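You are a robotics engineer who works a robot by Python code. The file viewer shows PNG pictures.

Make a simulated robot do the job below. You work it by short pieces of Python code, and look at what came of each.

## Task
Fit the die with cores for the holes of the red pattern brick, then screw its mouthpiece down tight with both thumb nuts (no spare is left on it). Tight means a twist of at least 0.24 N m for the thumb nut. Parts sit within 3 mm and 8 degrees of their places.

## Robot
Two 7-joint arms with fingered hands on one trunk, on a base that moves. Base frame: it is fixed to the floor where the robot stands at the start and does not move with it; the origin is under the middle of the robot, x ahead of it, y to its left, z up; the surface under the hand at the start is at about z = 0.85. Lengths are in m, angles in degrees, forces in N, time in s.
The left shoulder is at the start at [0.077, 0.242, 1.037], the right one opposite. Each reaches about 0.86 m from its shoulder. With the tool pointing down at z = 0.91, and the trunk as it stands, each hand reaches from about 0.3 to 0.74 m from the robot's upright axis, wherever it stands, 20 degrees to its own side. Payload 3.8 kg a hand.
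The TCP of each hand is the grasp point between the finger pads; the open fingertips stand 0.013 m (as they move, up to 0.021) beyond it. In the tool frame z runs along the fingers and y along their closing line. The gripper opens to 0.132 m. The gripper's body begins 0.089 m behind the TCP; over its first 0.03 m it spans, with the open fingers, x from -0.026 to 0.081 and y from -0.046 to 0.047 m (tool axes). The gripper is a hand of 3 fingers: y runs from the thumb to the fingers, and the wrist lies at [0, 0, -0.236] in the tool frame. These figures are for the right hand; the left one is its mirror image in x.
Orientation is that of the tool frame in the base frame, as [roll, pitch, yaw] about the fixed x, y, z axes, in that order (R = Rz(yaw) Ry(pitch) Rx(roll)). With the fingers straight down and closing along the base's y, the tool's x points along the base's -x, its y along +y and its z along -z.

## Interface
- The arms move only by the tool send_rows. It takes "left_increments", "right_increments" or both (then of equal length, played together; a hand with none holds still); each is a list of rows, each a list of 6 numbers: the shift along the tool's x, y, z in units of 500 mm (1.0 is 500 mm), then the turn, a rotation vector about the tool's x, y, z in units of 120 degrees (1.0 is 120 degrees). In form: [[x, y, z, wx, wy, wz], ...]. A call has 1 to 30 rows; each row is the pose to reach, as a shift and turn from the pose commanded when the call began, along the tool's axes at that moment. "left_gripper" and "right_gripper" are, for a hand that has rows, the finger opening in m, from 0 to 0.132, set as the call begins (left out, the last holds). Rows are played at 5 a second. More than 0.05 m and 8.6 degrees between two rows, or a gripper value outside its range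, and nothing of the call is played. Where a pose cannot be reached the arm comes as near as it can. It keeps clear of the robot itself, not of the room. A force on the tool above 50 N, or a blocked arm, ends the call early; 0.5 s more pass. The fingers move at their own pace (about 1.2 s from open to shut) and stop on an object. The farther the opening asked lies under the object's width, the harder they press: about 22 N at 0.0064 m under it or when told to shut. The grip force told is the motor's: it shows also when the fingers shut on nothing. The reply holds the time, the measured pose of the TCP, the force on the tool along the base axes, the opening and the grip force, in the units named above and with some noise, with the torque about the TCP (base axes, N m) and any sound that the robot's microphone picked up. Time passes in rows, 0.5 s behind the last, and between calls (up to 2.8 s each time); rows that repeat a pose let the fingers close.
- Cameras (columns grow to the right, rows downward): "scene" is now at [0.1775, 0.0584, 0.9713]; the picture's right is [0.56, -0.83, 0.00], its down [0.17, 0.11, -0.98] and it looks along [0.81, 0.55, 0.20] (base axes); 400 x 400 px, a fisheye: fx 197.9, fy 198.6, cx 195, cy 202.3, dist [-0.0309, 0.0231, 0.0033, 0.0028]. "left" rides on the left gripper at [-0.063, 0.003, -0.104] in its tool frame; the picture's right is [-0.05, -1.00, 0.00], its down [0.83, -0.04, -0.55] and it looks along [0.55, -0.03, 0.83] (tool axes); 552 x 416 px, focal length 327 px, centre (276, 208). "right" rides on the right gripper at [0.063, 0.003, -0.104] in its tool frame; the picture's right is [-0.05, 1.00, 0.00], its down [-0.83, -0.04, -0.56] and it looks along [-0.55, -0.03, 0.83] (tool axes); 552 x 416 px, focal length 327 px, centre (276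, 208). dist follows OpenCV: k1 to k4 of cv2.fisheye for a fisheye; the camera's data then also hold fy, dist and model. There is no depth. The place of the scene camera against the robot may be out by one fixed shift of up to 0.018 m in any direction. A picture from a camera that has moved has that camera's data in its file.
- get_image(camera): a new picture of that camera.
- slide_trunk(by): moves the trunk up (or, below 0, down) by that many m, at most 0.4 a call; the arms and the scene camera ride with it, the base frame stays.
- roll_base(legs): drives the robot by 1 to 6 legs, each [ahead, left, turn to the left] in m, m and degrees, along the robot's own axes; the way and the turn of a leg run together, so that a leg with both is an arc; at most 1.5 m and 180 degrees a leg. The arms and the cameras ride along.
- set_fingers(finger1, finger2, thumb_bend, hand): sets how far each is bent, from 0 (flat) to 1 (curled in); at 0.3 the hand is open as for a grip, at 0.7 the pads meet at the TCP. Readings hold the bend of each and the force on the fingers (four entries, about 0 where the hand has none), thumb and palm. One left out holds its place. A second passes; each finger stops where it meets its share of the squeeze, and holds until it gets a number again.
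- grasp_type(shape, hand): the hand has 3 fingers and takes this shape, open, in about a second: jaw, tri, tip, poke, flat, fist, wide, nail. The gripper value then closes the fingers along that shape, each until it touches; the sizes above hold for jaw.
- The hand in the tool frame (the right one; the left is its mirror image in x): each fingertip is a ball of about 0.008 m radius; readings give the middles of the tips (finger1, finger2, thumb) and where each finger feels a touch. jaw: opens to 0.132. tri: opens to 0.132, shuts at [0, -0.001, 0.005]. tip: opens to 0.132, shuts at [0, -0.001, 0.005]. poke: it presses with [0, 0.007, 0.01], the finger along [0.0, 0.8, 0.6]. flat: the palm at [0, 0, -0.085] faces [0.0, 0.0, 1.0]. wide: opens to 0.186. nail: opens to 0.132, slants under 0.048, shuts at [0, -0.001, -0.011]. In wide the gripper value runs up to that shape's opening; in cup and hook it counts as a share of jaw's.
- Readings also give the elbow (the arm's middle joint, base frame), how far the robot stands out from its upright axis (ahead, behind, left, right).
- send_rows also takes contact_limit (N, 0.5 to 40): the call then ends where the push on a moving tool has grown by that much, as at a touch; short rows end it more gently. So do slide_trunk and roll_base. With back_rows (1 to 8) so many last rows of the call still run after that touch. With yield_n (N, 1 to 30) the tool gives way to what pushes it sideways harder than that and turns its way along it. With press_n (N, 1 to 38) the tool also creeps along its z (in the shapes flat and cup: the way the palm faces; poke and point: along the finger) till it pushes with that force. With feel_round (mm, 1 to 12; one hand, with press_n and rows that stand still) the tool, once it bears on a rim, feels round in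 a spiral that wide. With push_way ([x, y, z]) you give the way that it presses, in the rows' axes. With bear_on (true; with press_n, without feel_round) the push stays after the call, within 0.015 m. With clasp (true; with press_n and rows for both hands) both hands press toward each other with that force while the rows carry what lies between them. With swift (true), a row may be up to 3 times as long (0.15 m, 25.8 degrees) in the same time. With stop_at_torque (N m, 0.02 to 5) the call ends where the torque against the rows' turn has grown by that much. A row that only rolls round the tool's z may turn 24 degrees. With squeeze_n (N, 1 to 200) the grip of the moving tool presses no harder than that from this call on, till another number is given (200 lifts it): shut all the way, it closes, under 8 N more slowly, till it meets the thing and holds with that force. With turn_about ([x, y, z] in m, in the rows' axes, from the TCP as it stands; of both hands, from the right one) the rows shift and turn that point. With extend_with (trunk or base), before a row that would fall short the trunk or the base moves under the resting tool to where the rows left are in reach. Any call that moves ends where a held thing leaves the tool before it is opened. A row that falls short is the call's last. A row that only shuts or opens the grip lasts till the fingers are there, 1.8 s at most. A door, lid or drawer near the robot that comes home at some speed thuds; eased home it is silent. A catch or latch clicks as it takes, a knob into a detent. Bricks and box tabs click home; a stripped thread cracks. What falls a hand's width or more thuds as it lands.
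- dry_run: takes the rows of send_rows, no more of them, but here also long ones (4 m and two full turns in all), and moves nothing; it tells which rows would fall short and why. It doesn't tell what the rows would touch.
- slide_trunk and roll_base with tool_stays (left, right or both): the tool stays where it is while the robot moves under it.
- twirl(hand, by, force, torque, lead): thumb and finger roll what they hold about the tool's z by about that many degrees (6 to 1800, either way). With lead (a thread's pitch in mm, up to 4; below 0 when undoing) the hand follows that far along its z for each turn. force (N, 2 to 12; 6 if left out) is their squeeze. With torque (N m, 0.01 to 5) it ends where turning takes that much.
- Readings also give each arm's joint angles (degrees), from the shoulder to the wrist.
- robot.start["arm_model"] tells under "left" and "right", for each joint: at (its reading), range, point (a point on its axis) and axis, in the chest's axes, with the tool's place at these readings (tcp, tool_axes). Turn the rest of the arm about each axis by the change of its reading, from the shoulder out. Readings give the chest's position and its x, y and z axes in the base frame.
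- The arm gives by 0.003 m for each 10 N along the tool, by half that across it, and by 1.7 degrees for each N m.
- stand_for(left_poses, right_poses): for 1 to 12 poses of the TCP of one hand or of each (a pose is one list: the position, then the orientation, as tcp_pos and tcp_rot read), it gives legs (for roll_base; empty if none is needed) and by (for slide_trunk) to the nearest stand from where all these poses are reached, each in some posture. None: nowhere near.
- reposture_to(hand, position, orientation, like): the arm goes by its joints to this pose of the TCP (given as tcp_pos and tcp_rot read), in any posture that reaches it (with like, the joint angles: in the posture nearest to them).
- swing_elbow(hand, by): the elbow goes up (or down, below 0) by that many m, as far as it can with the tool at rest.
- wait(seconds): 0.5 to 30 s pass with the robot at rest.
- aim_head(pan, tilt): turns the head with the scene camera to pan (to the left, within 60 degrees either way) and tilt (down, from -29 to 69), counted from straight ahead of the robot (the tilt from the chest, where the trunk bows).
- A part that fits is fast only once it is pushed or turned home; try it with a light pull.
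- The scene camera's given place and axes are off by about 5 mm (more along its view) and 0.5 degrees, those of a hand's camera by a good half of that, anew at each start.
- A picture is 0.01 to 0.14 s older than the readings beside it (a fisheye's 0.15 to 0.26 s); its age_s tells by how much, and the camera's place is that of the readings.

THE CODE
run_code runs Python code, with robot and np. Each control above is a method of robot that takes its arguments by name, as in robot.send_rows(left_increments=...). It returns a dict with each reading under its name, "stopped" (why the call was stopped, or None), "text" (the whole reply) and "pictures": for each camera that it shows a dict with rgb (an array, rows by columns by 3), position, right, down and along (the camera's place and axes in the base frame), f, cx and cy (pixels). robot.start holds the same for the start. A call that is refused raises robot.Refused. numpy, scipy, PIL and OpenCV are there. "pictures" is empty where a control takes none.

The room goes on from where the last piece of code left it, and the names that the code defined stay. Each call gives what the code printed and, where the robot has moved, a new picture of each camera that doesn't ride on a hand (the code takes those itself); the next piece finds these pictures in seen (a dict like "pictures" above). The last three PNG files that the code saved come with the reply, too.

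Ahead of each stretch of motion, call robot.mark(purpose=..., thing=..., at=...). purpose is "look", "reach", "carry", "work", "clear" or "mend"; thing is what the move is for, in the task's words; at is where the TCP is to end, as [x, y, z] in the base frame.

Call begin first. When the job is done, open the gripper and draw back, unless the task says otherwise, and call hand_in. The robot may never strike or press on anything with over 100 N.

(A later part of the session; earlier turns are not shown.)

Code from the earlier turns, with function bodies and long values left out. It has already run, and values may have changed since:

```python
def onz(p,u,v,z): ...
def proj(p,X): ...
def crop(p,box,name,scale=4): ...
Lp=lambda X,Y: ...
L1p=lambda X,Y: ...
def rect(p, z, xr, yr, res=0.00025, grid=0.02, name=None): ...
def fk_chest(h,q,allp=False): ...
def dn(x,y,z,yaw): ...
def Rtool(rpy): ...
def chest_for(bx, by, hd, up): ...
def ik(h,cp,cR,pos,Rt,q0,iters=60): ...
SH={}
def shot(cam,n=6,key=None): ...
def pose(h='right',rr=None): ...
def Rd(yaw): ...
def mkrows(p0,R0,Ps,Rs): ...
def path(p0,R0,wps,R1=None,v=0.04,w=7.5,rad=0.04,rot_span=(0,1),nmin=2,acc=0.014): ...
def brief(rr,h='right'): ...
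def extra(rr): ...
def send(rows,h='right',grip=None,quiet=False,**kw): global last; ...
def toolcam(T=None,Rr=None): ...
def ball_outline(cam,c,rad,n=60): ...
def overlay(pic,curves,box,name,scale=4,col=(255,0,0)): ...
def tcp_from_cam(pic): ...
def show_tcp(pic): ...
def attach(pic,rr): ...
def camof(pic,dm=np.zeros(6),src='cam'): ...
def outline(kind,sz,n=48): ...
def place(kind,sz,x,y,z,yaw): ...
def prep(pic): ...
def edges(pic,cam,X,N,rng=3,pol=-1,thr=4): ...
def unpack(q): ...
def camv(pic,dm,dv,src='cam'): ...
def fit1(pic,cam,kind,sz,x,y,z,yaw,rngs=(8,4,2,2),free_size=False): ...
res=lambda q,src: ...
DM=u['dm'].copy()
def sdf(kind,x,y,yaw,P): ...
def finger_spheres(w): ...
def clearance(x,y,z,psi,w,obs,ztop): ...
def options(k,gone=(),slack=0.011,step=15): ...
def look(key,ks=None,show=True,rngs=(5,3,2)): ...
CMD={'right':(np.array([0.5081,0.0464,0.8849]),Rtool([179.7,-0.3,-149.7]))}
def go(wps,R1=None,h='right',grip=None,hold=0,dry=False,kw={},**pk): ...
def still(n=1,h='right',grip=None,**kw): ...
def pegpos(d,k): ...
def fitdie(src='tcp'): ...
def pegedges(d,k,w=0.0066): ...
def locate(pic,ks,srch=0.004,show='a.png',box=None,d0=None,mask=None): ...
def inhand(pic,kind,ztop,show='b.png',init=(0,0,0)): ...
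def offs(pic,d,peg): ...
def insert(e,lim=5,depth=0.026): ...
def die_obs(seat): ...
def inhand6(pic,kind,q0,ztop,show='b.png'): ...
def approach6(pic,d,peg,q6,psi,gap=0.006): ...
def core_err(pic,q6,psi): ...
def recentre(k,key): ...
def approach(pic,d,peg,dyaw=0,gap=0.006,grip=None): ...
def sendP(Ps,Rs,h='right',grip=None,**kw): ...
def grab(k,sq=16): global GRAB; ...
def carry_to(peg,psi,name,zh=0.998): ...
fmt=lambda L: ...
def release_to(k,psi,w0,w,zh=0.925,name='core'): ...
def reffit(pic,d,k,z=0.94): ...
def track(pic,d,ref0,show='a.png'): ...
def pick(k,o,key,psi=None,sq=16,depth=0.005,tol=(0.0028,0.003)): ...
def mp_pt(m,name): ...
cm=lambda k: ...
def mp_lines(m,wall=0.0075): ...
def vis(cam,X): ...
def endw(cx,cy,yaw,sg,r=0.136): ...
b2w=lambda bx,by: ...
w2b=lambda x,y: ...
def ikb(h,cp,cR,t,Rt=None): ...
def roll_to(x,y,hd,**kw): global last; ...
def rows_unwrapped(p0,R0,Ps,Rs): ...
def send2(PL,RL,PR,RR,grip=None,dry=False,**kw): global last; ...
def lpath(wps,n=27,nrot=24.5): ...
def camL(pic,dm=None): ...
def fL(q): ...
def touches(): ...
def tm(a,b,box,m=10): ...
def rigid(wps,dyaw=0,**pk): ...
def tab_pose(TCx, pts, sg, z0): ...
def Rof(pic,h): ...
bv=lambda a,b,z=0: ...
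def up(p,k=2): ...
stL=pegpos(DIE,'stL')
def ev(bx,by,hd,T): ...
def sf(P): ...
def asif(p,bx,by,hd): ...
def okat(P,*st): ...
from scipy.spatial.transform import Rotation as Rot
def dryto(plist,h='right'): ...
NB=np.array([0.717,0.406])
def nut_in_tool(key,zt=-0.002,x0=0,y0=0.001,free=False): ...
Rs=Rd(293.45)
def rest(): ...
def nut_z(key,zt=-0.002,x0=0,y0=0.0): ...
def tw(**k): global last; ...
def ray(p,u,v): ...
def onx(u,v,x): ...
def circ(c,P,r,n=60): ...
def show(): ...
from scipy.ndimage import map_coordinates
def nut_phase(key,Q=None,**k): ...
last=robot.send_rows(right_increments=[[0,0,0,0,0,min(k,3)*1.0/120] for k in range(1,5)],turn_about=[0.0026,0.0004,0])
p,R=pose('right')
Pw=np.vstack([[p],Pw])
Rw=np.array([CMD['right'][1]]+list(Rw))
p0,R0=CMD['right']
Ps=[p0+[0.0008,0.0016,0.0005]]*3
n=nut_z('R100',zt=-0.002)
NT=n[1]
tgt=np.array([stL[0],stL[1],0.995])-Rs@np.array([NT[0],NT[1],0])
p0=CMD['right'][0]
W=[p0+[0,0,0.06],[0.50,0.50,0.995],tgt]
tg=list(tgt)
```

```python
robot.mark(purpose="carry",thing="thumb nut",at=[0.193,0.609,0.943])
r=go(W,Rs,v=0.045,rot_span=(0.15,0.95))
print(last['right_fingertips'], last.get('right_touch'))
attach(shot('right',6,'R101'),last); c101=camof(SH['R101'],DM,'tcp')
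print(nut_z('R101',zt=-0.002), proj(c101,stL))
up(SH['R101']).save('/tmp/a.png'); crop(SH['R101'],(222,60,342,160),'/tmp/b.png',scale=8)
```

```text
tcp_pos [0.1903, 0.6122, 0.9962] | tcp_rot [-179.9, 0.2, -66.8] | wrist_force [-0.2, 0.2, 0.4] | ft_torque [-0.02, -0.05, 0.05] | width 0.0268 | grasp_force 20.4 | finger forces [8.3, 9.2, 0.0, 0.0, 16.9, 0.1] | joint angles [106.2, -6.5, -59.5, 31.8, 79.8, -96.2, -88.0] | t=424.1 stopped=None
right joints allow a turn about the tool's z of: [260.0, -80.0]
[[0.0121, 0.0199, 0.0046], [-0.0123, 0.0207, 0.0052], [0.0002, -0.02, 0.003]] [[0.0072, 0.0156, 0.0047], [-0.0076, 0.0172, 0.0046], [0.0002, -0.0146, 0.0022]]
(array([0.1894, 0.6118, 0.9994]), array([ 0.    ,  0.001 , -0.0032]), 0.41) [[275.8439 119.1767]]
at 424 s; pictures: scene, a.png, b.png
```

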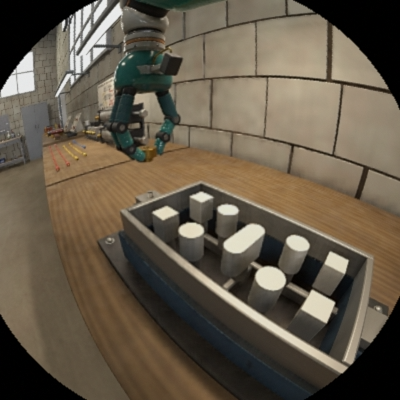

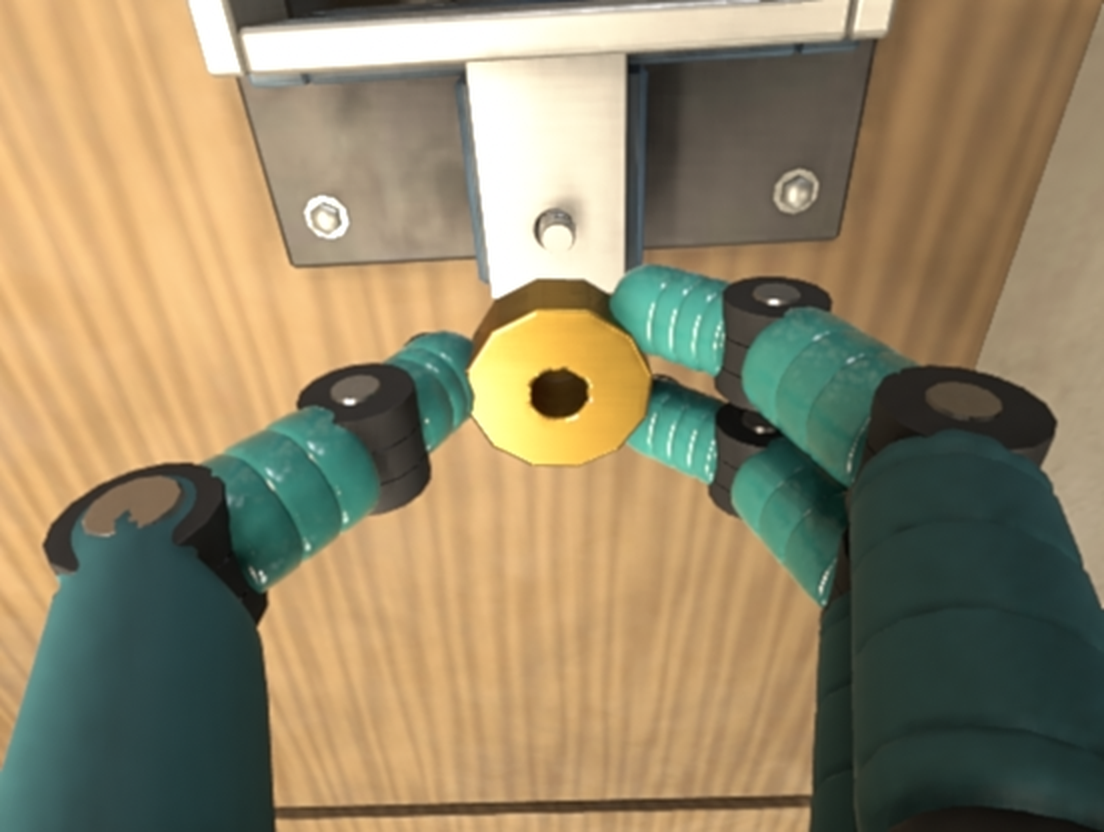

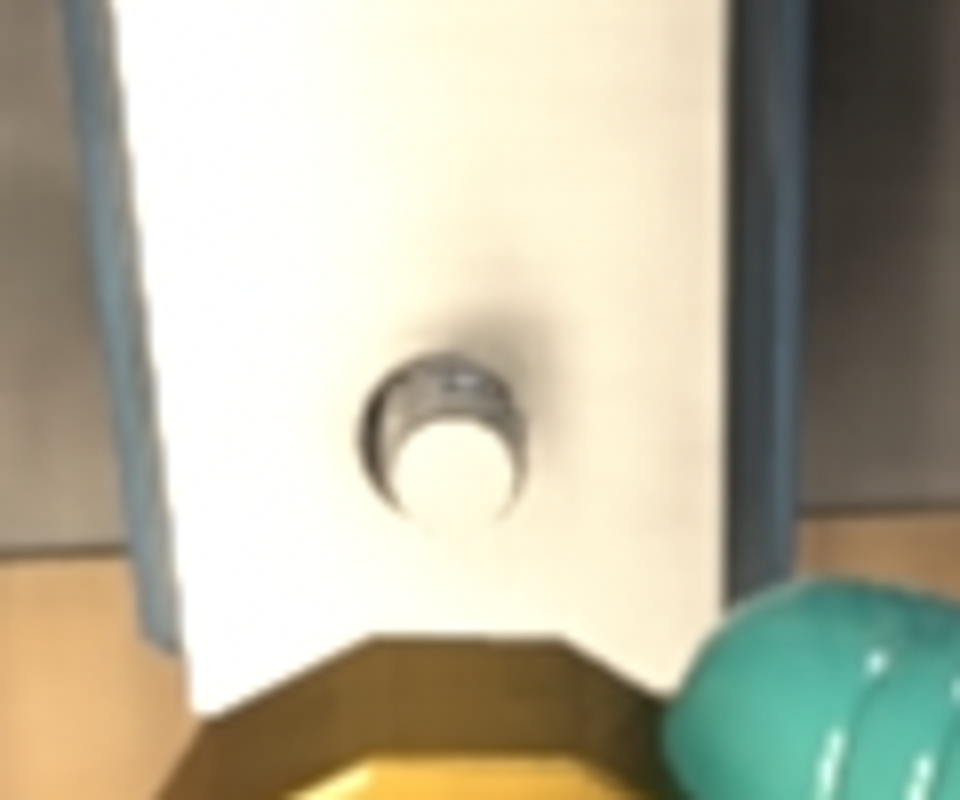

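```python
o=fit1(SH['R101'],c101,'r',[0.008],*onz(c101,278.4,119.0,0.9284)[:2],0.9284,0,rngs=(3,2,2),free_size=True); print(o[0],o[1], onz(c101,278.4,119.0,0.9284))
sLm=np.array([o[0][0],o[0][1],0.9284])
def edge_pts(pic,c,pts,dirv,z,half=4):
    img=np.asarray(pic['rgb'],float).mean(2); out=[]
    for u,v in pts:
        s=np.linspace(-half,half,8*half+1); val=map_coordinates(img,[v+s*dirv[1],u+s*dirv[0]],order=1); g=np.abs(np.gradient(val)); w=np.clip(g-0.5*g.max(),0,None)
        k=(w*s).sum()/w.sum(); out.append(onz(c,u+k*dirv[0],v+k*dirv[1],z))
    return np.array(out)
def refs(pic,c,guess=None):
    # tab side edges (bx) and wall's outer top edge (by), in bench axes, seeded from a model position of the stud
    S=guess; ex=np.array([0.9174,0.398,0]); ey=np.array([-0.398,0.9174,0]); out={}
    for nm,off in (('tabFar',0.0207),('tabNear',-0.019)):
        P=[np.array([S[0],S[1],0.918])+ex*off-ey*d for d in (0.025,0.029,0.033,0.037,0.041)]
        E=edge_pts(pic,c,proj(c,np.array(P)),(1,0),0.918); out[nm]=float(np.median((E-S)@ex))
    P=[np.array([S[0],S[1],0.94])+ex*d-ey*0.0464 for d in (-0.05,-0.045,-0.04,-0.035,0.035,0.04,0.045,0.05)]
    E=edge_pts(pic,c,proj(c,np.array(P)),(0,1),0.94,half=5); out['wall']=np.round((E-S)@ey,4)
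    return out
r0=refs(SH['R101'],c101,sLm); print(r0)
p,R=pose('right'); nw=p+R@np.array([0.0,0.001,0.018]); d=(sLm-nw)[:2]; print('move',d)
tg=CMD['right'][0]+np.array([d[0],d[1],0])*0.75; tg[2]=0.9505; print(tg)
```

```text
[ 0.1911  0.6078 -0.      0.9771] 0.32859147906434333 [0.1913 0.6076 0.9284]
{'tabFar': 0.020632925782174828, 'tabNear': -0.01890691996738926, 'wall': array([-0.0451, -0.045 , -0.0455, -0.0447, -0.0449, -0.0449, -0.045 , -0.045 ])}
move [ 0.0017 -0.0041]
[0.1945 0.606  0.9505]
at 424 s; pictures: none, as the robot has not moved
```

```python
r=go([[0.1937,0.6066,0.9505]],Rs,v=0.012,acc=0.006,kw=dict(contact_limit=4))
def check(key):
    attach(shot('right',6,key),last); c=camof(SH[key],DM,'tcp'); rr=refs(SH[key],c,sLm)
    dbx=((rr['tabFar']-r0['tabFar'])+(rr['tabNear']-r0['tabNear']))/2; dby=np.median(rr['wall'])-np.median(r0['wall'])
    S=sLm+np.array([0.9174,0.398,0])*dbx+np.array([-0.398,0.9174,0])*dby
    n=nut_z(key,zt=-0.003); p,R=pose('right'); nb=p+R@np.array([n[1][0]+(n[1][2]+0.003)*0.62,n[1][1],0.018])
    print(rr); print('nut',n,'stud',np.round(S,4),'nut bottom',np.round(nb,4),'stud-nut',np.round((S-nb)*1000,1)); return S-nb
e=check('R102')
up(SH['R102']).save('/tmp/a.png')
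```

```text
tcp_pos [0.1951, 0.6073, 0.9518] | tcp_rot [-179.9, 0.2, -66.8] | wrist_force [0.4, -0.2, -0.2] | ft_torque [0.01, 0.01, 0.0] | width 0.0268 | grasp_force 19.1 | finger forces [7.8, 9.2, 0.0, 0.0, 16.4, 0.0] | joint angles [100.2, -5.6, -61.4, 37.1, 77.1, -93.2, -85.5] | t=426.3 stopped=None
right joints allow a turn about the tool's z of: [260.0, -80.0]
{'tabFar': 0.02220308741868106, 'tabNear': -0.01751611514934576, 'wall': array([-0.0459, -0.0459, -0.0459, -0.0456, -0.0457, -0.0457, -0.0457, -0.0457])}
nut (array([0.1943, 0.607 , 0.9549]), array([-0.    ,  0.0008, -0.0031]), 0.44) stud [0.1927 0.6078 0.9284] nut bottom [0.1943 0.6071 0.9338] stud-nut [-1.6  0.6 -5.4]
at 426 s; pictures: scene, a.png
```

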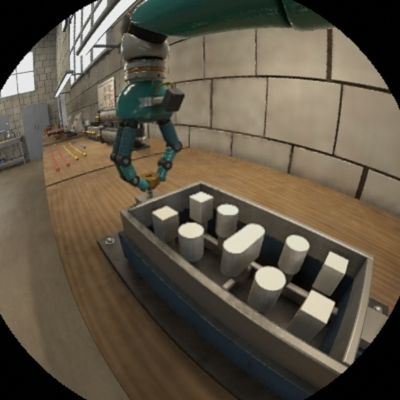

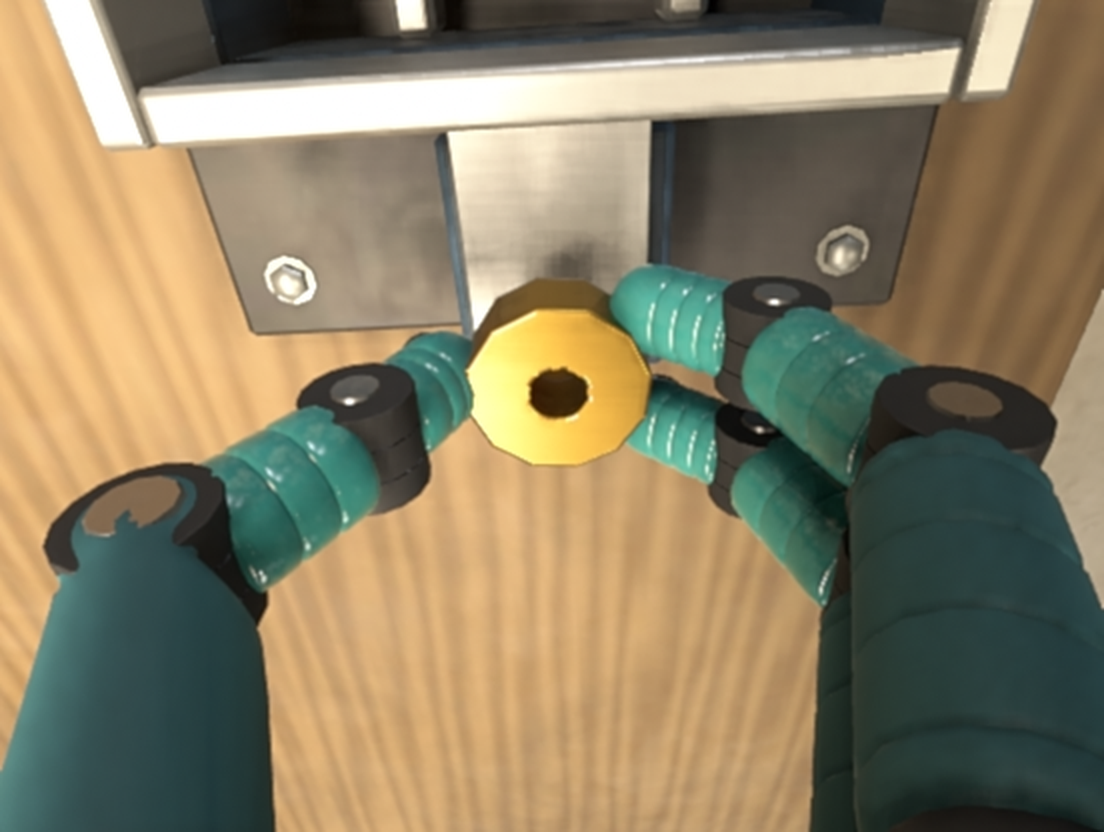

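```python
p0=CMD['right'][0].copy()
d=np.array([-0.0008,0.0003,0])
Ps=[p0+d*0.6-[0,0,0.0005],p0+d-[0,0,0.0015]]+[p0+d-[0,0,0.0015+0.0015*k] for k in range(1,8)]
r=sendP(np.array(Ps),np.array([Rs]*len(Ps)),contact_limit=3.5)
e=check('R103'); print(CMD['right'][0])
up(SH['R103']).save('/tmp/a.png')
```

```text
tcp_pos [0.1918, 0.6054, 0.9461] | tcp_rot [-179.9, 0.2, -66.8] | wrist_force [0.4, -0.5, 0.9] | ft_torque [0.03, -0.03, 0.01] | width 0.0268 | grasp_force 19.4 | finger forces [7.9, 10.1, 0.0, 0.1, 16.8, 0.0] | joint angles [100.4, -5.5, -63.9, 37.0, 79.4, -91.9, -85.3] | t=428.1 stopped=stopped in row 6 (right hand): the force on the tool changed by as much as was asked; the commanded pose now lies on the row's line, as far along as the tool got
right joints allow a turn about the tool's z of: [260.0, -80.0] stopped in row 6 (right hand): the force on the tool changed by as much as was asked; the commanded pose now lies on the row's line, as far along as the tool got
{'tabFar': 0.02071845228644374, 'tabNear': -0.018996564757801225, 'wall': array([-0.046 , -0.0456, -0.0453, -0.0452, -0.0462, -0.0463, -0.0463, -0.0463])}
nut (array([0.1912, 0.6048, 0.9498]), array([ 0.0003,  0.0008, -0.0037]), 0.47) stud [0.1915 0.6068 0.9284] nut bottom [0.191  0.6053 0.9281] stud-nut [0.5 1.5 0.3]
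[0.1929 0.6069 0.9461]
at 428 s; pictures: scene, a.png
```

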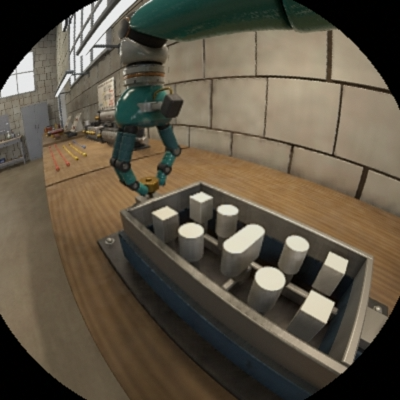

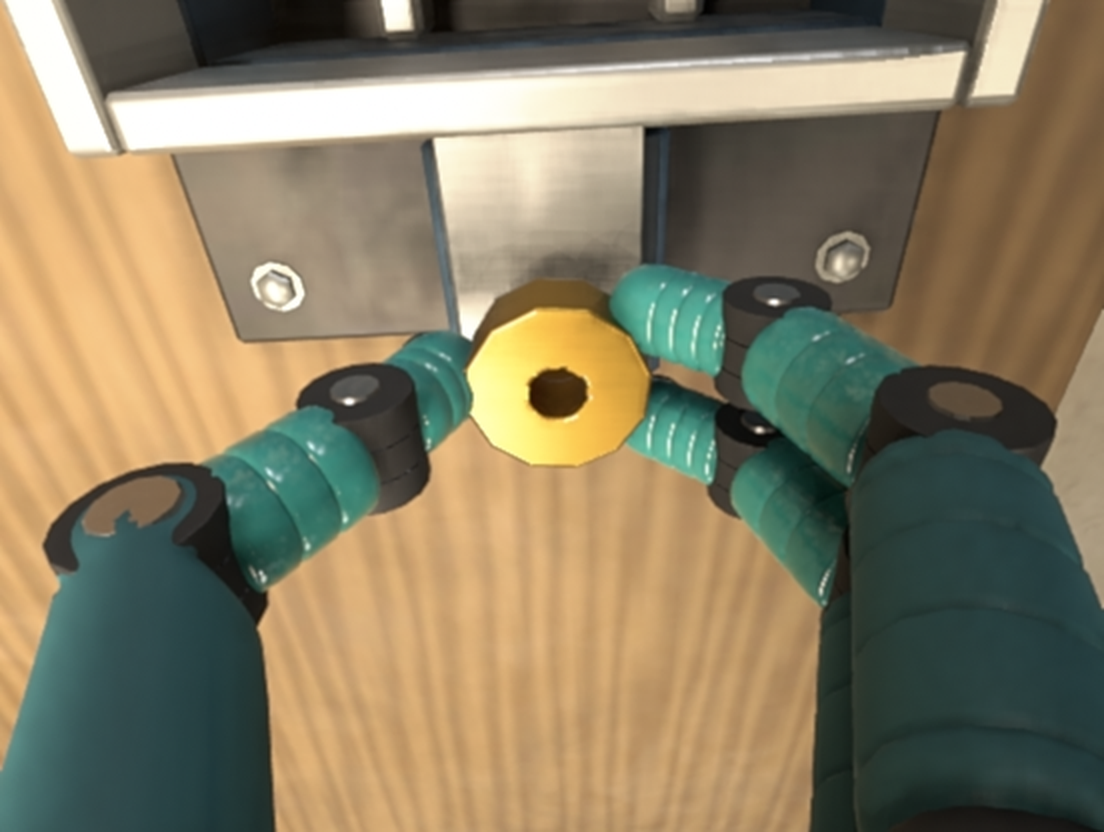

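```python
robot.mark(purpose="work",thing="thumb nut",at=[0.192,0.607,0.937])
p0=CMD['right'][0].copy()
d=np.array([0.0002,0.0011,0])
Ps=[p0+d*0.5]+[p0+d]*5
r=sendP(np.array(Ps),np.array([Rs]*len(Ps)),press_n=4)
e=check('R104'); print(CMD['right'][0], nut_phase('R104',zt=-0.003))
up(SH['R104']).save('/tmp/a.png')
```

```text
tcp_pos [0.192, 0.6058, 0.9458] | tcp_rot [-179.9, 0.2, -66.8] | wrist_force [-0.5, -1.7, 2.0] | ft_torque [-0.01, 0.05, 0.04] | width 0.0268 | grasp_force 19.2 | finger forces [8.5, 10.0, 0.0, 0.0, 16.7, 0.1] | joint angles [100.5, -5.8, -63.9, 36.4, 79.4, -91.8, -85.6] | t=429.5 stopped=None
right joints allow a turn about the tool's z of: [260.0, -80.0]
{'tabFar': 0.02070599665912299, 'tabNear': -0.018953444535698742, 'wall': array([-0.046 , -0.0457, -0.0454, -0.0455, -0.0463, -0.0464, -0.0464, -0.0464])}
nut (array([0.1914, 0.6051, 0.9498]), array([ 0.0004,  0.0008, -0.004 ]), 0.47) stud [0.1915 0.6068 0.9284] nut bottom [0.1912 0.6058 0.9278] stud-nut [0.4 1.  0.6]
[0.1931 0.608  0.9458] (2.7, 0.23)
at 430 s; pictures: scene, a.png
```

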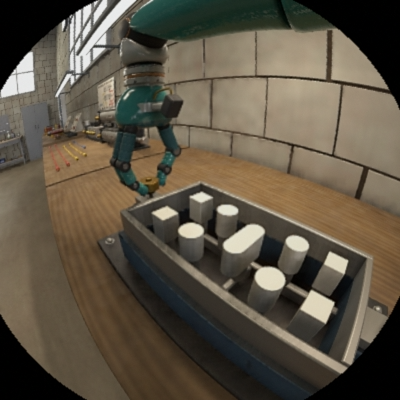

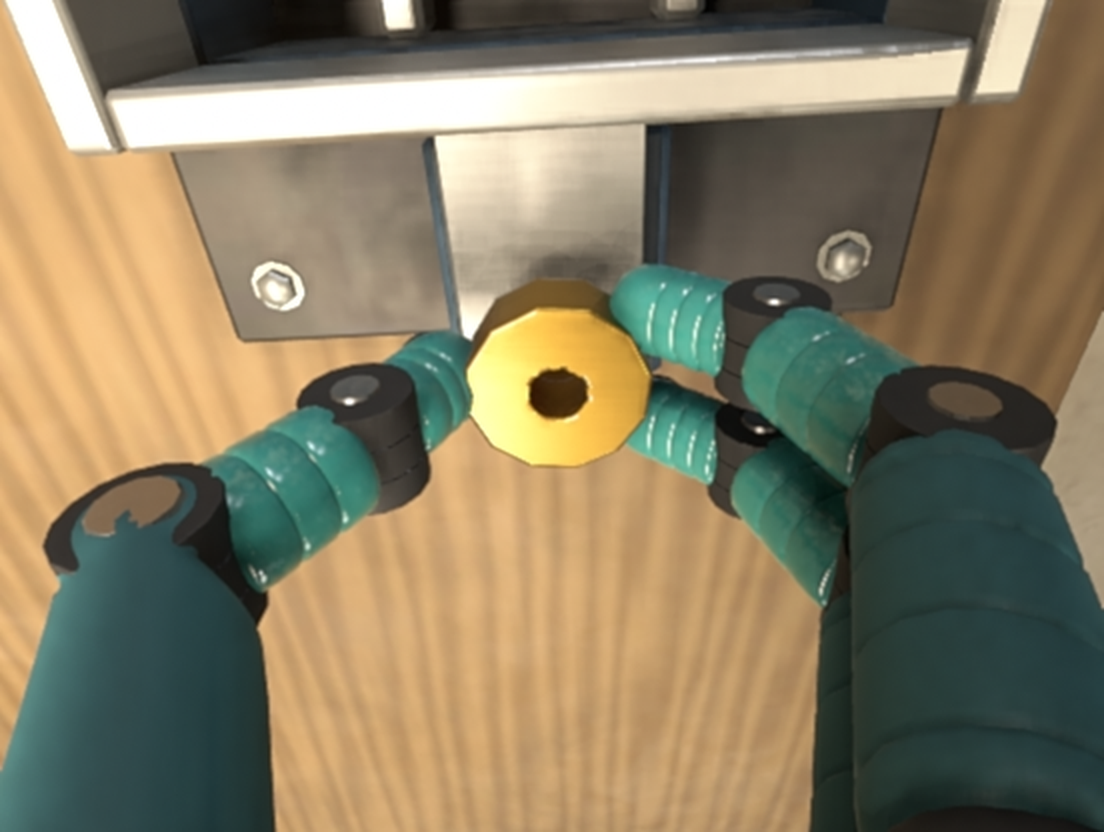

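```python
p0=CMD['right'][0].copy()
d=np.array([0.0003,0.0014,0])
Ps=[p0+d*0.4,p0+d*0.8]+[p0+d]*5
r=sendP(np.array(Ps),np.array([Rs]*len(Ps)),press_n=3)
e=check('R105'); print(CMD['right'][0], nut_phase('R105',zt=-0.003))
up(SH['R105']).save('/tmp/a.png')
```

```text
tcp_pos [0.1925, 0.6092, 0.9425] | tcp_rot [-179.9, 0.3, -66.8] | wrist_force [-0.4, -1.1, 3.3] | ft_torque [-0.02, 0.03, -0.02] | width 0.0268 | grasp_force 19.4 | finger forces [9.1, 10.7, 0.0, 0.0, 17.1, 0.1] | joint angles [100.4, -6.4, -63.9, 35.1, 79.2, -91.3, -86.3] | t=431.1 stopped=None
right joints allow a turn about the tool's z of: [260.0, -80.0]
{'tabFar': 0.02194337460354989, 'tabNear': -0.017749493631775966, 'wall': array([-0.0453, -0.0454, -0.0454, -0.0454, -0.0451, -0.0451, -0.0451, -0.0451])}
nut (array([0.1919, 0.6088, 0.9461]), array([ 0.0001,  0.0007, -0.0036]), 0.47) stud [0.1923 0.6081 0.9284] nut bottom [0.1917 0.6093 0.9245] stud-nut [ 0.5 -1.2  3.9]
[0.1934 0.6094 0.9425] (2.4, 0.22)
at 431 s; pictures: scene, a.png
```

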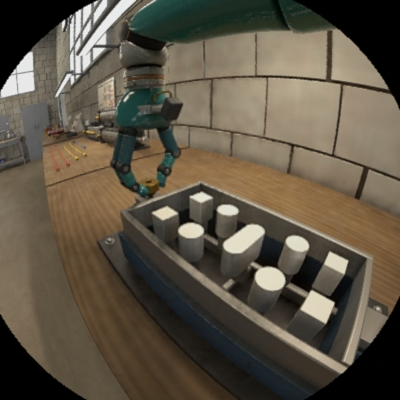

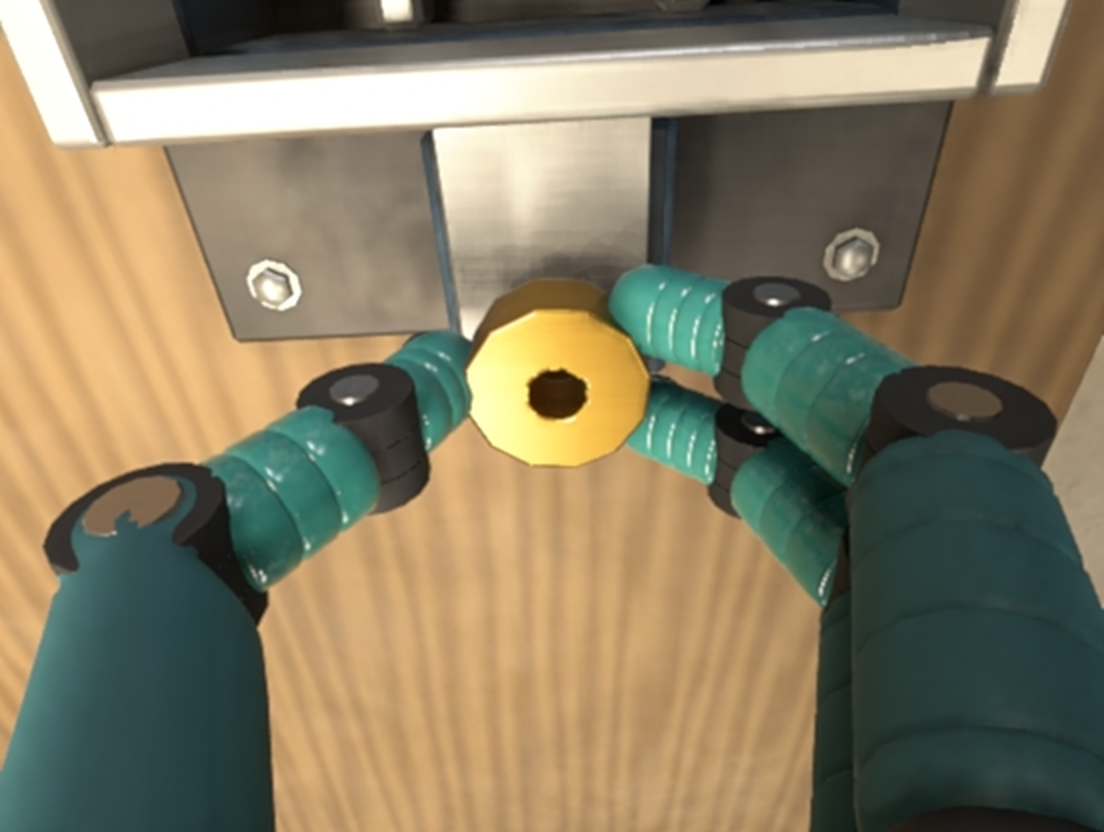

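```python
def ramp(total,vmax=23.5,acc=9.0):
    n=int(np.ceil(abs(total)/vmax))
    while True:
        s=np.minimum(np.minimum(np.arange(1,n+1)*acc,np.arange(n,0,-1)*acc),vmax)
        if s.sum()>=abs(total): break
        n+=1
    return np.cumsum(s)/s.sum()*total
def stroke(deg,dz=0.0,grip=None,lead_rows=0,**kw):
    global last
    A=ramp(deg); rows=[[0]*6]*lead_rows+[[0,0,float(dz*a/deg/0.5),0,0,float(a/120)] for a in A]
    if grip is not None: kw['right_gripper']=grip
    last=robot.send_rows(right_increments=rows,**kw)
    print('t',last['clock'],last['right_tcp_pos'],last['right_tcp_rot'],'F',last['right_wrist_force'],'T',last['right_ft_torque'],'w',last['right_width'],last['right_grasp_force'],'q',last['right_joint angles'],last['stopped'], [l for l in last['text'].split('\n') if 'sound' in l or 'hear' in l or 'short' in l])
print(ramp(240))
print(robot.dry_run(right_increments=[[0,0,0,0,0,float(a/120)] for a in ramp(240)])['text'][:200])
stroke(240,0.0005,stop_at_torque=0.2)
attach(shot('right',4,'R106'),last); print(nut_z('R106',zt=-0.003),nut_phase('R106',zt=-0.003), last.get('right_touch'))
up(SH['R106']).save('/tmp/a.png')
```

```text
[  8.9256  26.7769  50.0826  73.3884  96.6942 120.     143.3058 166.6116 189.9174 213.2231 231.0744 240.    ]
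every row is in reach
right fingertips at the last pose, as now bent (base frame): [[0.216, 0.607, 0.936], [0.202, 0.588, 0.936], [0.177, 0.621, 0.937]]
t 434.2 [0.1903, 0.6097, 0.9401] [-180.0, 0.0, 53.3] F [-2.6, 2.7, 0.0] T [0.03, -0.01, 0.01] w 0.0267 19.1 q [98.0, -8.9, -53.5, 33.6, 67.8, -94.9, 152.0] None []
(array([0.1909, 0.6102, 0.9449]), array([ 0.0008,  0.0002, -0.0048]), 0.67) (3.7, 0.19) [[0.0078, 0.015, 0.0044], [-0.0081, 0.0164, 0.0034], [0.0001, -0.0157, 0.0036]]
at 434 s; pictures: scene, a.png
```

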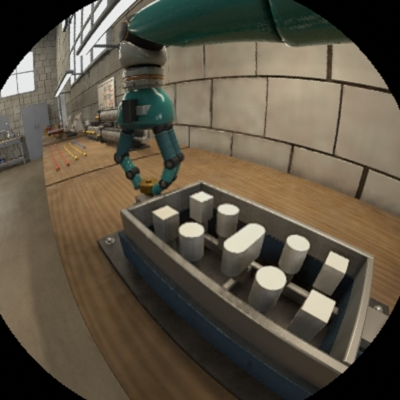

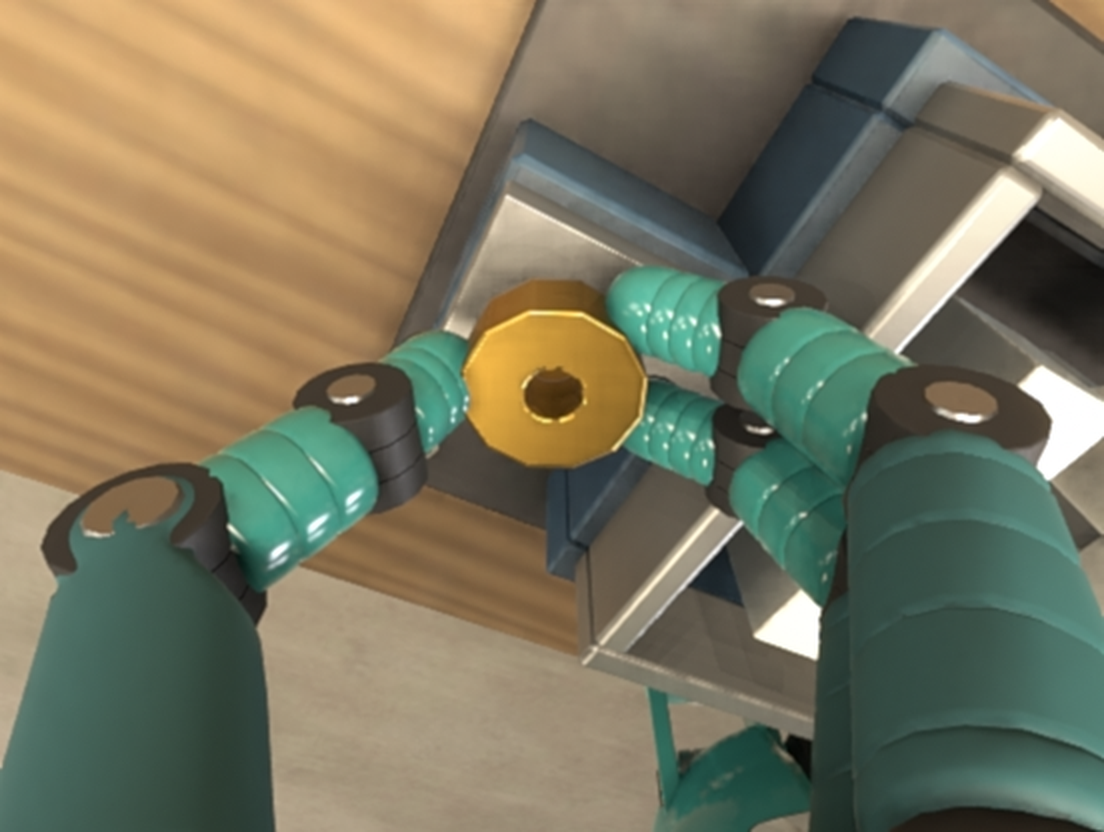

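```python
def back(deg,dz,grip=0.038):
    global last
    A=ramp(-deg); n=len(A); up_=np.interp(np.arange(1,n+1),[0,2,n-2,n],[0,-0.0025,-0.0025,dz])
    last=robot.send_rows(right_increments=[[0,0,float(z/0.5),0,0,float(a/120)] for a,z in zip(A,up_)],right_gripper=grip)
    print('  back',last['right_tcp_pos'],last['right_tcp_rot'],'F',last['right_wrist_force'],last['right_finger forces'],'q7',last['right_joint angles'][6],last['stopped'])
kk=107
def meas():
    global kk
    key='R%d'%kk; kk+=1; attach(shot('right',3,key),last); n=nut_z(key,zt=last['right_tcp_pos'][2]-zn[0]); zn[0]=n[0][2]
    print('  ',key,n,nut_phase(key,Q=n[0])); return key
zn=[0.9449]
for i in range(3):
    back(305,-0.0009); k1=meas()
    if last['stopped']: break
    stroke(305,0.0012,grip=0.022,lead_rows=1,stop_at_torque=0.14); k2=meas()
    if last['stopped'] or np.linalg.norm(last['right_wrist_force'])>12: break
up(SH[k1]).save('/tmp/a.png'); up(SH[k2]).save('/tmp/b.png')
```

```text
back [0.1906, 0.6089, 0.9414] [180.0, 0.0, -1.6] F [0.4, 0.0, -0.5] [0.0, 0.1, 0.0, 0.0, 0.0, 0.0] q7 -152.3 None
   R107 (array([0.19  , 0.6099, 0.9442]), array([-0.0007, -0.0009, -0.0028]), 0.54) (18.6, 0.23)
t 441.8 [0.1917, 0.6102, 0.9396] [-179.9, -0.1, 53.1] F [-1.5, 2.2, -0.4] T [0.01, 0.01, 0.02] w 0.0258 13.2 q [97.7, -8.5, -54.4, 34.1, 68.5, -94.4, 152.4] None []
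   R108 (array([0.1914, 0.6103, 0.9449]), array([-0.0001, -0.0003, -0.0053]), 0.6) (16.4, 0.21)
  back [0.1922, 0.6092, 0.9407] [179.7, 0.3, -1.8] F [-0.2, 0.8, 1.1] [0.0, 0.0, 0.0, 0.0, 0.1, 0.0] q7 -152.3 None
   R109 (array([0.1906, 0.6101, 0.9427]), array([-0.0017, -0.0009, -0.002 ]), 0.63) (5.8, 0.21)
t 449.5 [0.1912, 0.6109, 0.939] [-180.0, -0.2, 53.1] F [-2.5, 2.4, -0.7] T [0.02, 0.0, 0.01] w 0.0263 14.8 q [97.6, -8.4, -54.1, 34.8, 68.0, -94.7, 152.8] None []
   R110 (array([0.1913, 0.6116, 0.9432]), array([ 0.0006, -0.0003, -0.0042]), 0.7) (1.0, 0.22)
  back [0.1933, 0.6088, 0.9401] [179.8, -0.2, -1.6] F [-0.5, 0.8, 0.8] [0.9, 0.1, 0.0, 0.1, 0.0, 0.0] q7 -152.1 None
   R111 (array([0.192 , 0.6103, 0.9417]), array([-0.0014, -0.0015, -0.0016]), 0.63) (7.3, 0.22)
t 457.2 [0.1925, 0.6119, 0.9376] [-179.8, -0.3, 53.1] F [-1.3, 4.5, 0.1] T [0.08, 0.0, 0.03] w 0.0251 10.0 q [97.1, -8.6, -53.0, 34.7, 66.7, -94.9, 152.5] None []
   R112 (array([0.1918, 0.6119, 0.9415]), array([-0.0004, -0.0006, -0.0039]), 0.59) (4.0, 0.2)
at 457 s; pictures: scene, a.png, b.png
```

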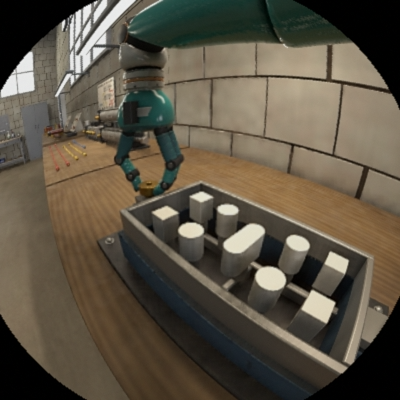

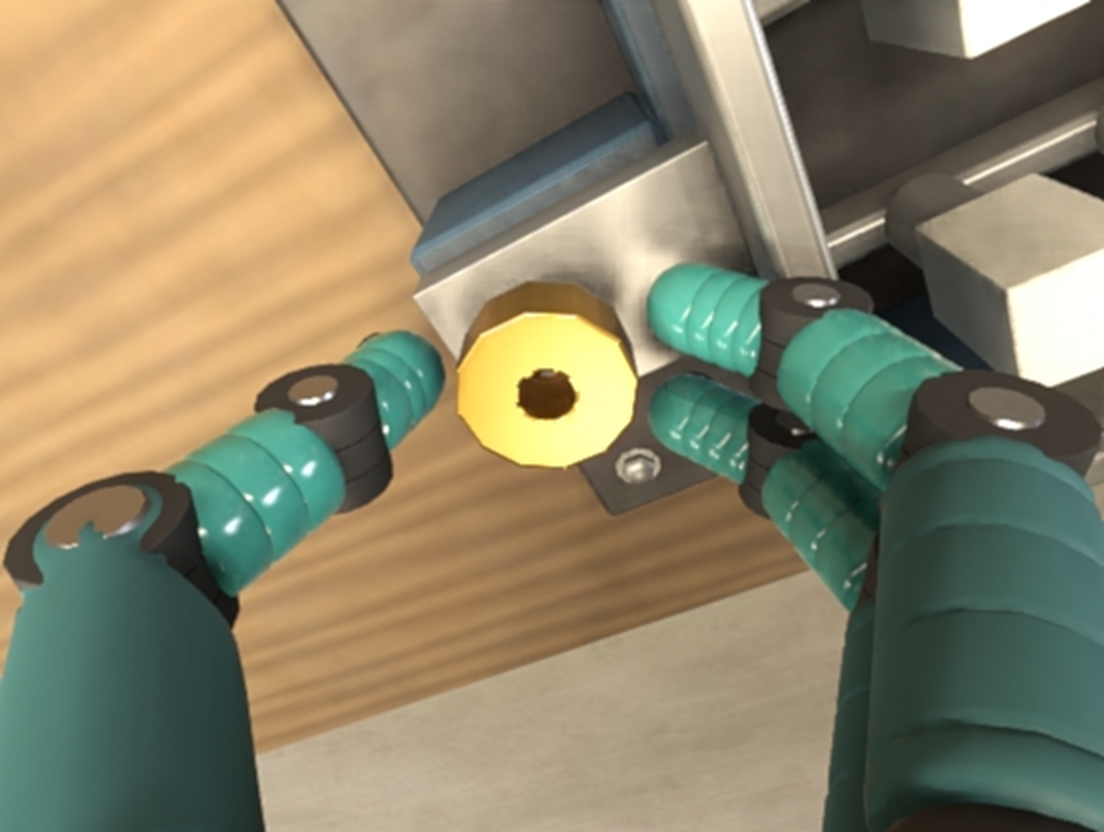

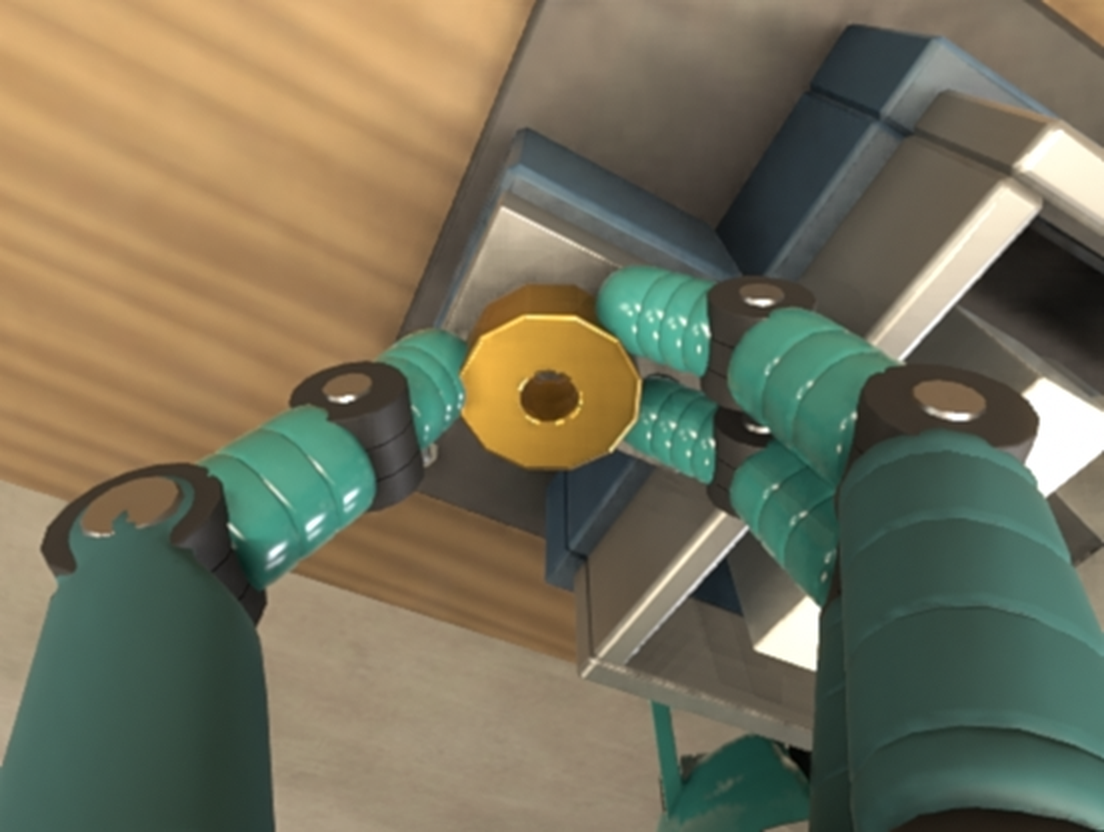

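```python
def back(deg,dz,grip=0.038,sh=(0,0)):
    global last
    R=pose('right')[1]; s=R.T@np.array([sh[0],sh[1],0])
    A=ramp(-deg); n=len(A); k=np.arange(1,n+1); up_=np.interp(k,[0,2,n-2,n],[0,-0.003,-0.003,dz]); f=np.interp(k,[0,2],[0,1])
    last=robot.send_rows(right_increments=[[float(s[0]*ff/0.5),float(s[1]*ff/0.5),float(z/0.5),0,0,float(a/120)] for a,z,ff in zip(A,up_,f)],right_gripper=grip)
    print('  back',last['right_tcp_pos'],last['right_tcp_rot'],'F',last['right_wrist_force'],last['right_finger forces'],'q7',last['right_joint angles'][6],last['stopped'])
for i,sh in enumerate([(-0.0015,0.0013),(-0.0008,0.0)]):
    back(305,-0.0016,sh=sh,grip=0.037); k1=meas()
    if last['stopped']: break
    stroke(305,0.0012,grip=0.022,lead_rows=1,stop_at_torque=0.14); k2=meas()
    if last['stopped'] or np.linalg.norm(last['right_wrist_force'])>12: break
up(SH[k1]).save('/tmp/a.png'); up(SH[k2]).save('/tmp/b.png')
```

```text
back [0.1921, 0.6107, 0.9391] [179.8, 0.1, -1.6] F [-1.1, 0.5, 0.0] [0.0, 0.0, 0.0, 0.1, 0.1, 0.0] q7 -152.6 None
   R113 (array([0.1913, 0.6112, 0.9394]), array([-0.0008, -0.0005, -0.0003]), 0.67) (14.9, 0.25)
t 464.9 [0.1911, 0.6106, 0.9377] [-180.0, 0.1, 52.9] F [-2.4, -0.3, -0.4] T [0.0, -0.01, -0.02] w 0.0257 13.4 q [97.9, -9.1, -53.7, 33.0, 67.9, -94.6, 152.0] None []
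   R114 (array([0.1915, 0.611 , 0.9406]), array([ 0.0005,  0.0001, -0.0029]), 0.56) (10.9, 0.18)
  back [0.19, 0.6115, 0.939] [179.8, 0.1, -1.5] F [0.1, 0.8, 0.0] [0.1, 0.0, 0.0, 0.0, 0.0, 0.0] q7 -153.0 None
   R115 (array([0.1909, 0.6117, 0.9386]), array([ 0.0009, -0.0002,  0.0004]), 0.65) (19.9, 0.22)
t 472.6 [0.1905, 0.6104, 0.9386] [-180.0, -0.1, 53.2] F [-0.7, -0.6, -0.2] T [-0.05, 0.02, 0.07] w 0.0267 16.9 q [98.1, -9.0, -54.8, 33.2, 68.9, -94.2, 152.2] None []
   R116 (array([0.1919, 0.611 , 0.9396]), array([ 0.0013,  0.0008, -0.001 ]), 0.6) (17.4, 0.25)
at 473 s; pictures: scene, a.png, b.png
```

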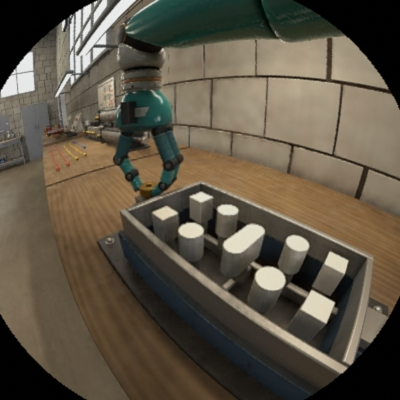

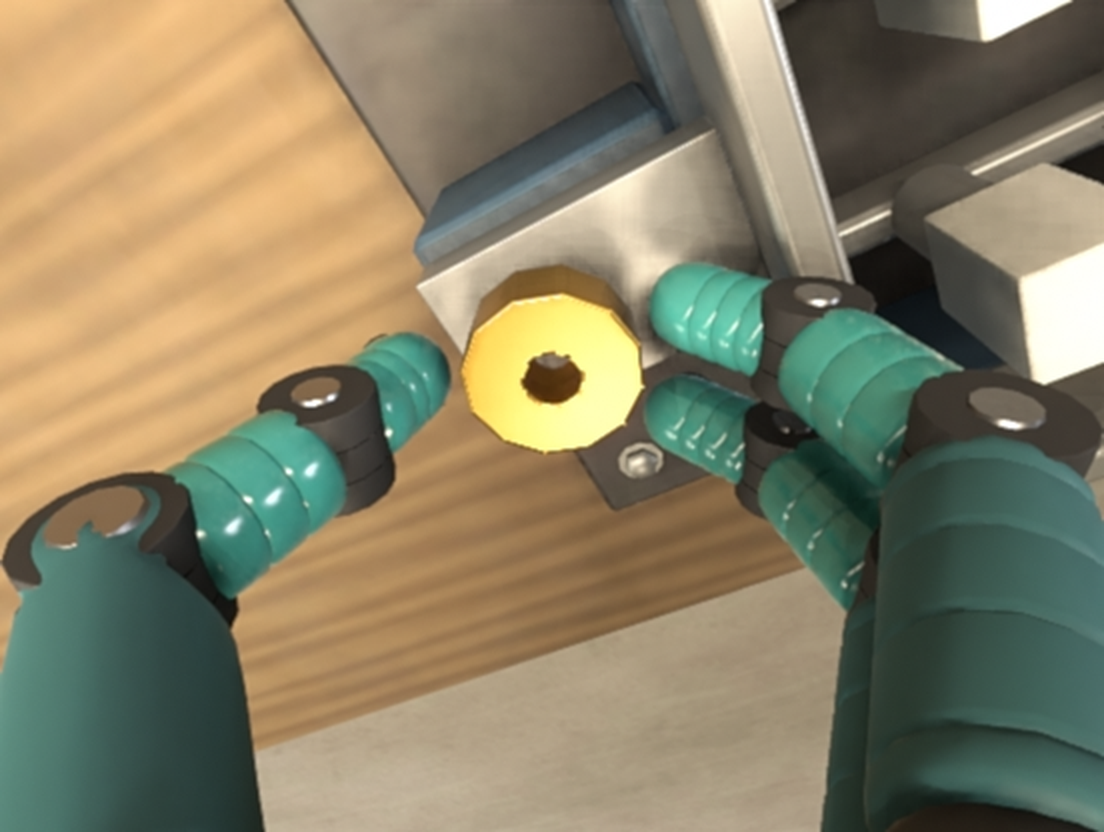

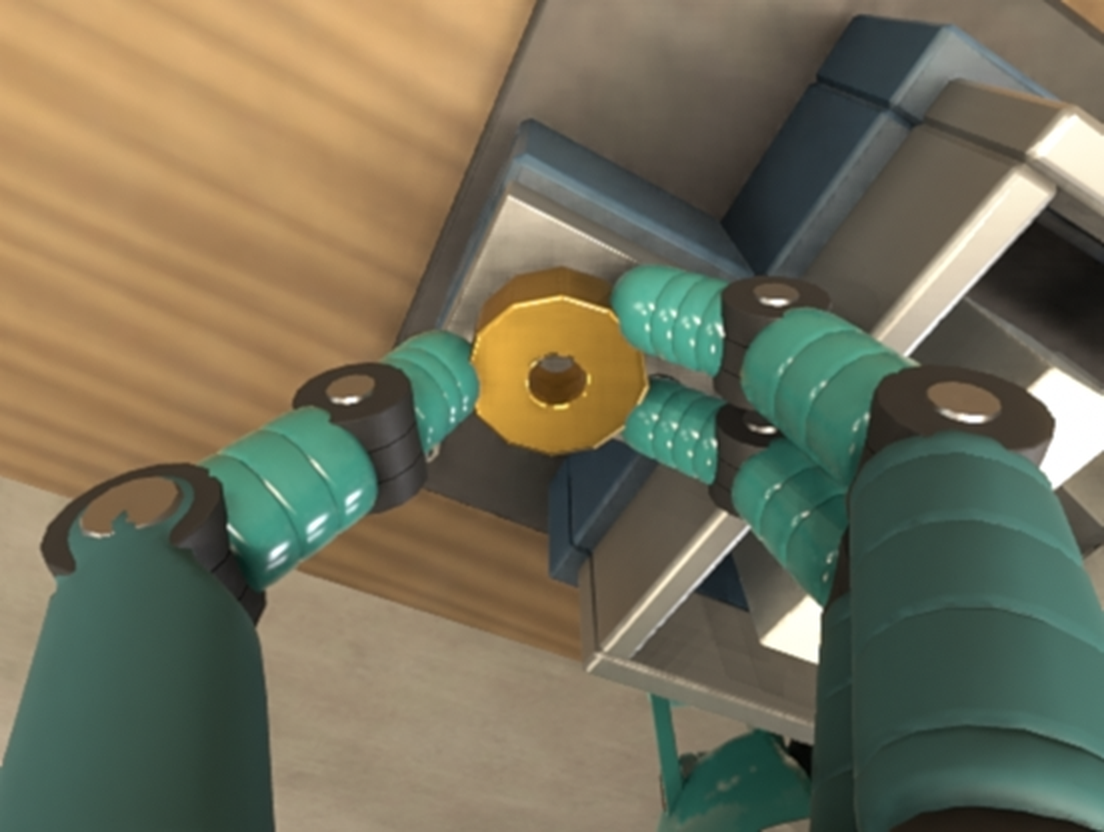

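```python
back(290,-0.0002,sh=(0.0,0.0),grip=0.037); k1=meas()
A=np.r_[0,np.cumsum(np.r_[5,np.full(28,10.0)])]
last=robot.send_rows(right_increments=[[0,0,float(0.0008*a/290/0.5),0,0,float(a/120)] for a in A],right_gripper=0.019,stop_at_torque=0.17); show()
k2=meas()
up(SH[k2]).save('/tmp/b.png')
```

```text
back [0.1898, 0.6101, 0.9383] [179.8, -0.1, -16.8] F [-0.1, -0.8, -0.2] [0.0, 0.0, 0.0, 0.0, 0.0, 0.0] q7 -137.5 None
   R117 (array([0.191 , 0.6099, 0.9372]), array([ 0.0012, -0.0001,  0.0011]), 0.64) (22.9, 0.23)
clock: 481.1
right_tcp_pos: [0.1935, 0.6084, 0.9378]
right_tcp_rot: [-179.7, 0.3, -176.5]
right_wrist_force: [0.4, -0.7, 0.3]
right_ft_torque: [0.06, 0.0, -0.05]
right_width: 0.0265
right_grasp_force: 22.1
right_bend: [0.63, 0.65, 0.62]
right_finger forces: [11.4, 8.1, 0.0, 0.1, 19.7, 0.0]
right_fingertips: [[0.0112, 0.0203, 0.0053], [-0.0125, 0.0174, 0.0034], [0.0003, -0.0209, 0.0032]]
right_touch: [[0.0099, 0.0151, 0.005], [-0.0095, 0.0134, 0.0037], [0.0015, -0.0157, 0.0025]]
right_joint angles: [99.5, -7.6, -60.9, 33.9, 75.5, -92.6, 22.7]
right joints allow a turn about the tool's z of: [150.0, -190.0]
stopped in row 18 (right hand): the torque grew by the amount asked; the commanded pose is now the measured one
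   R118 (array([0.1919, 0.6078, 0.9369]), array([ 0.0017, -0.0005,  0.0009]), 0.67) (11.6, 0.26)
at 481 s; pictures: scene, b.png
```

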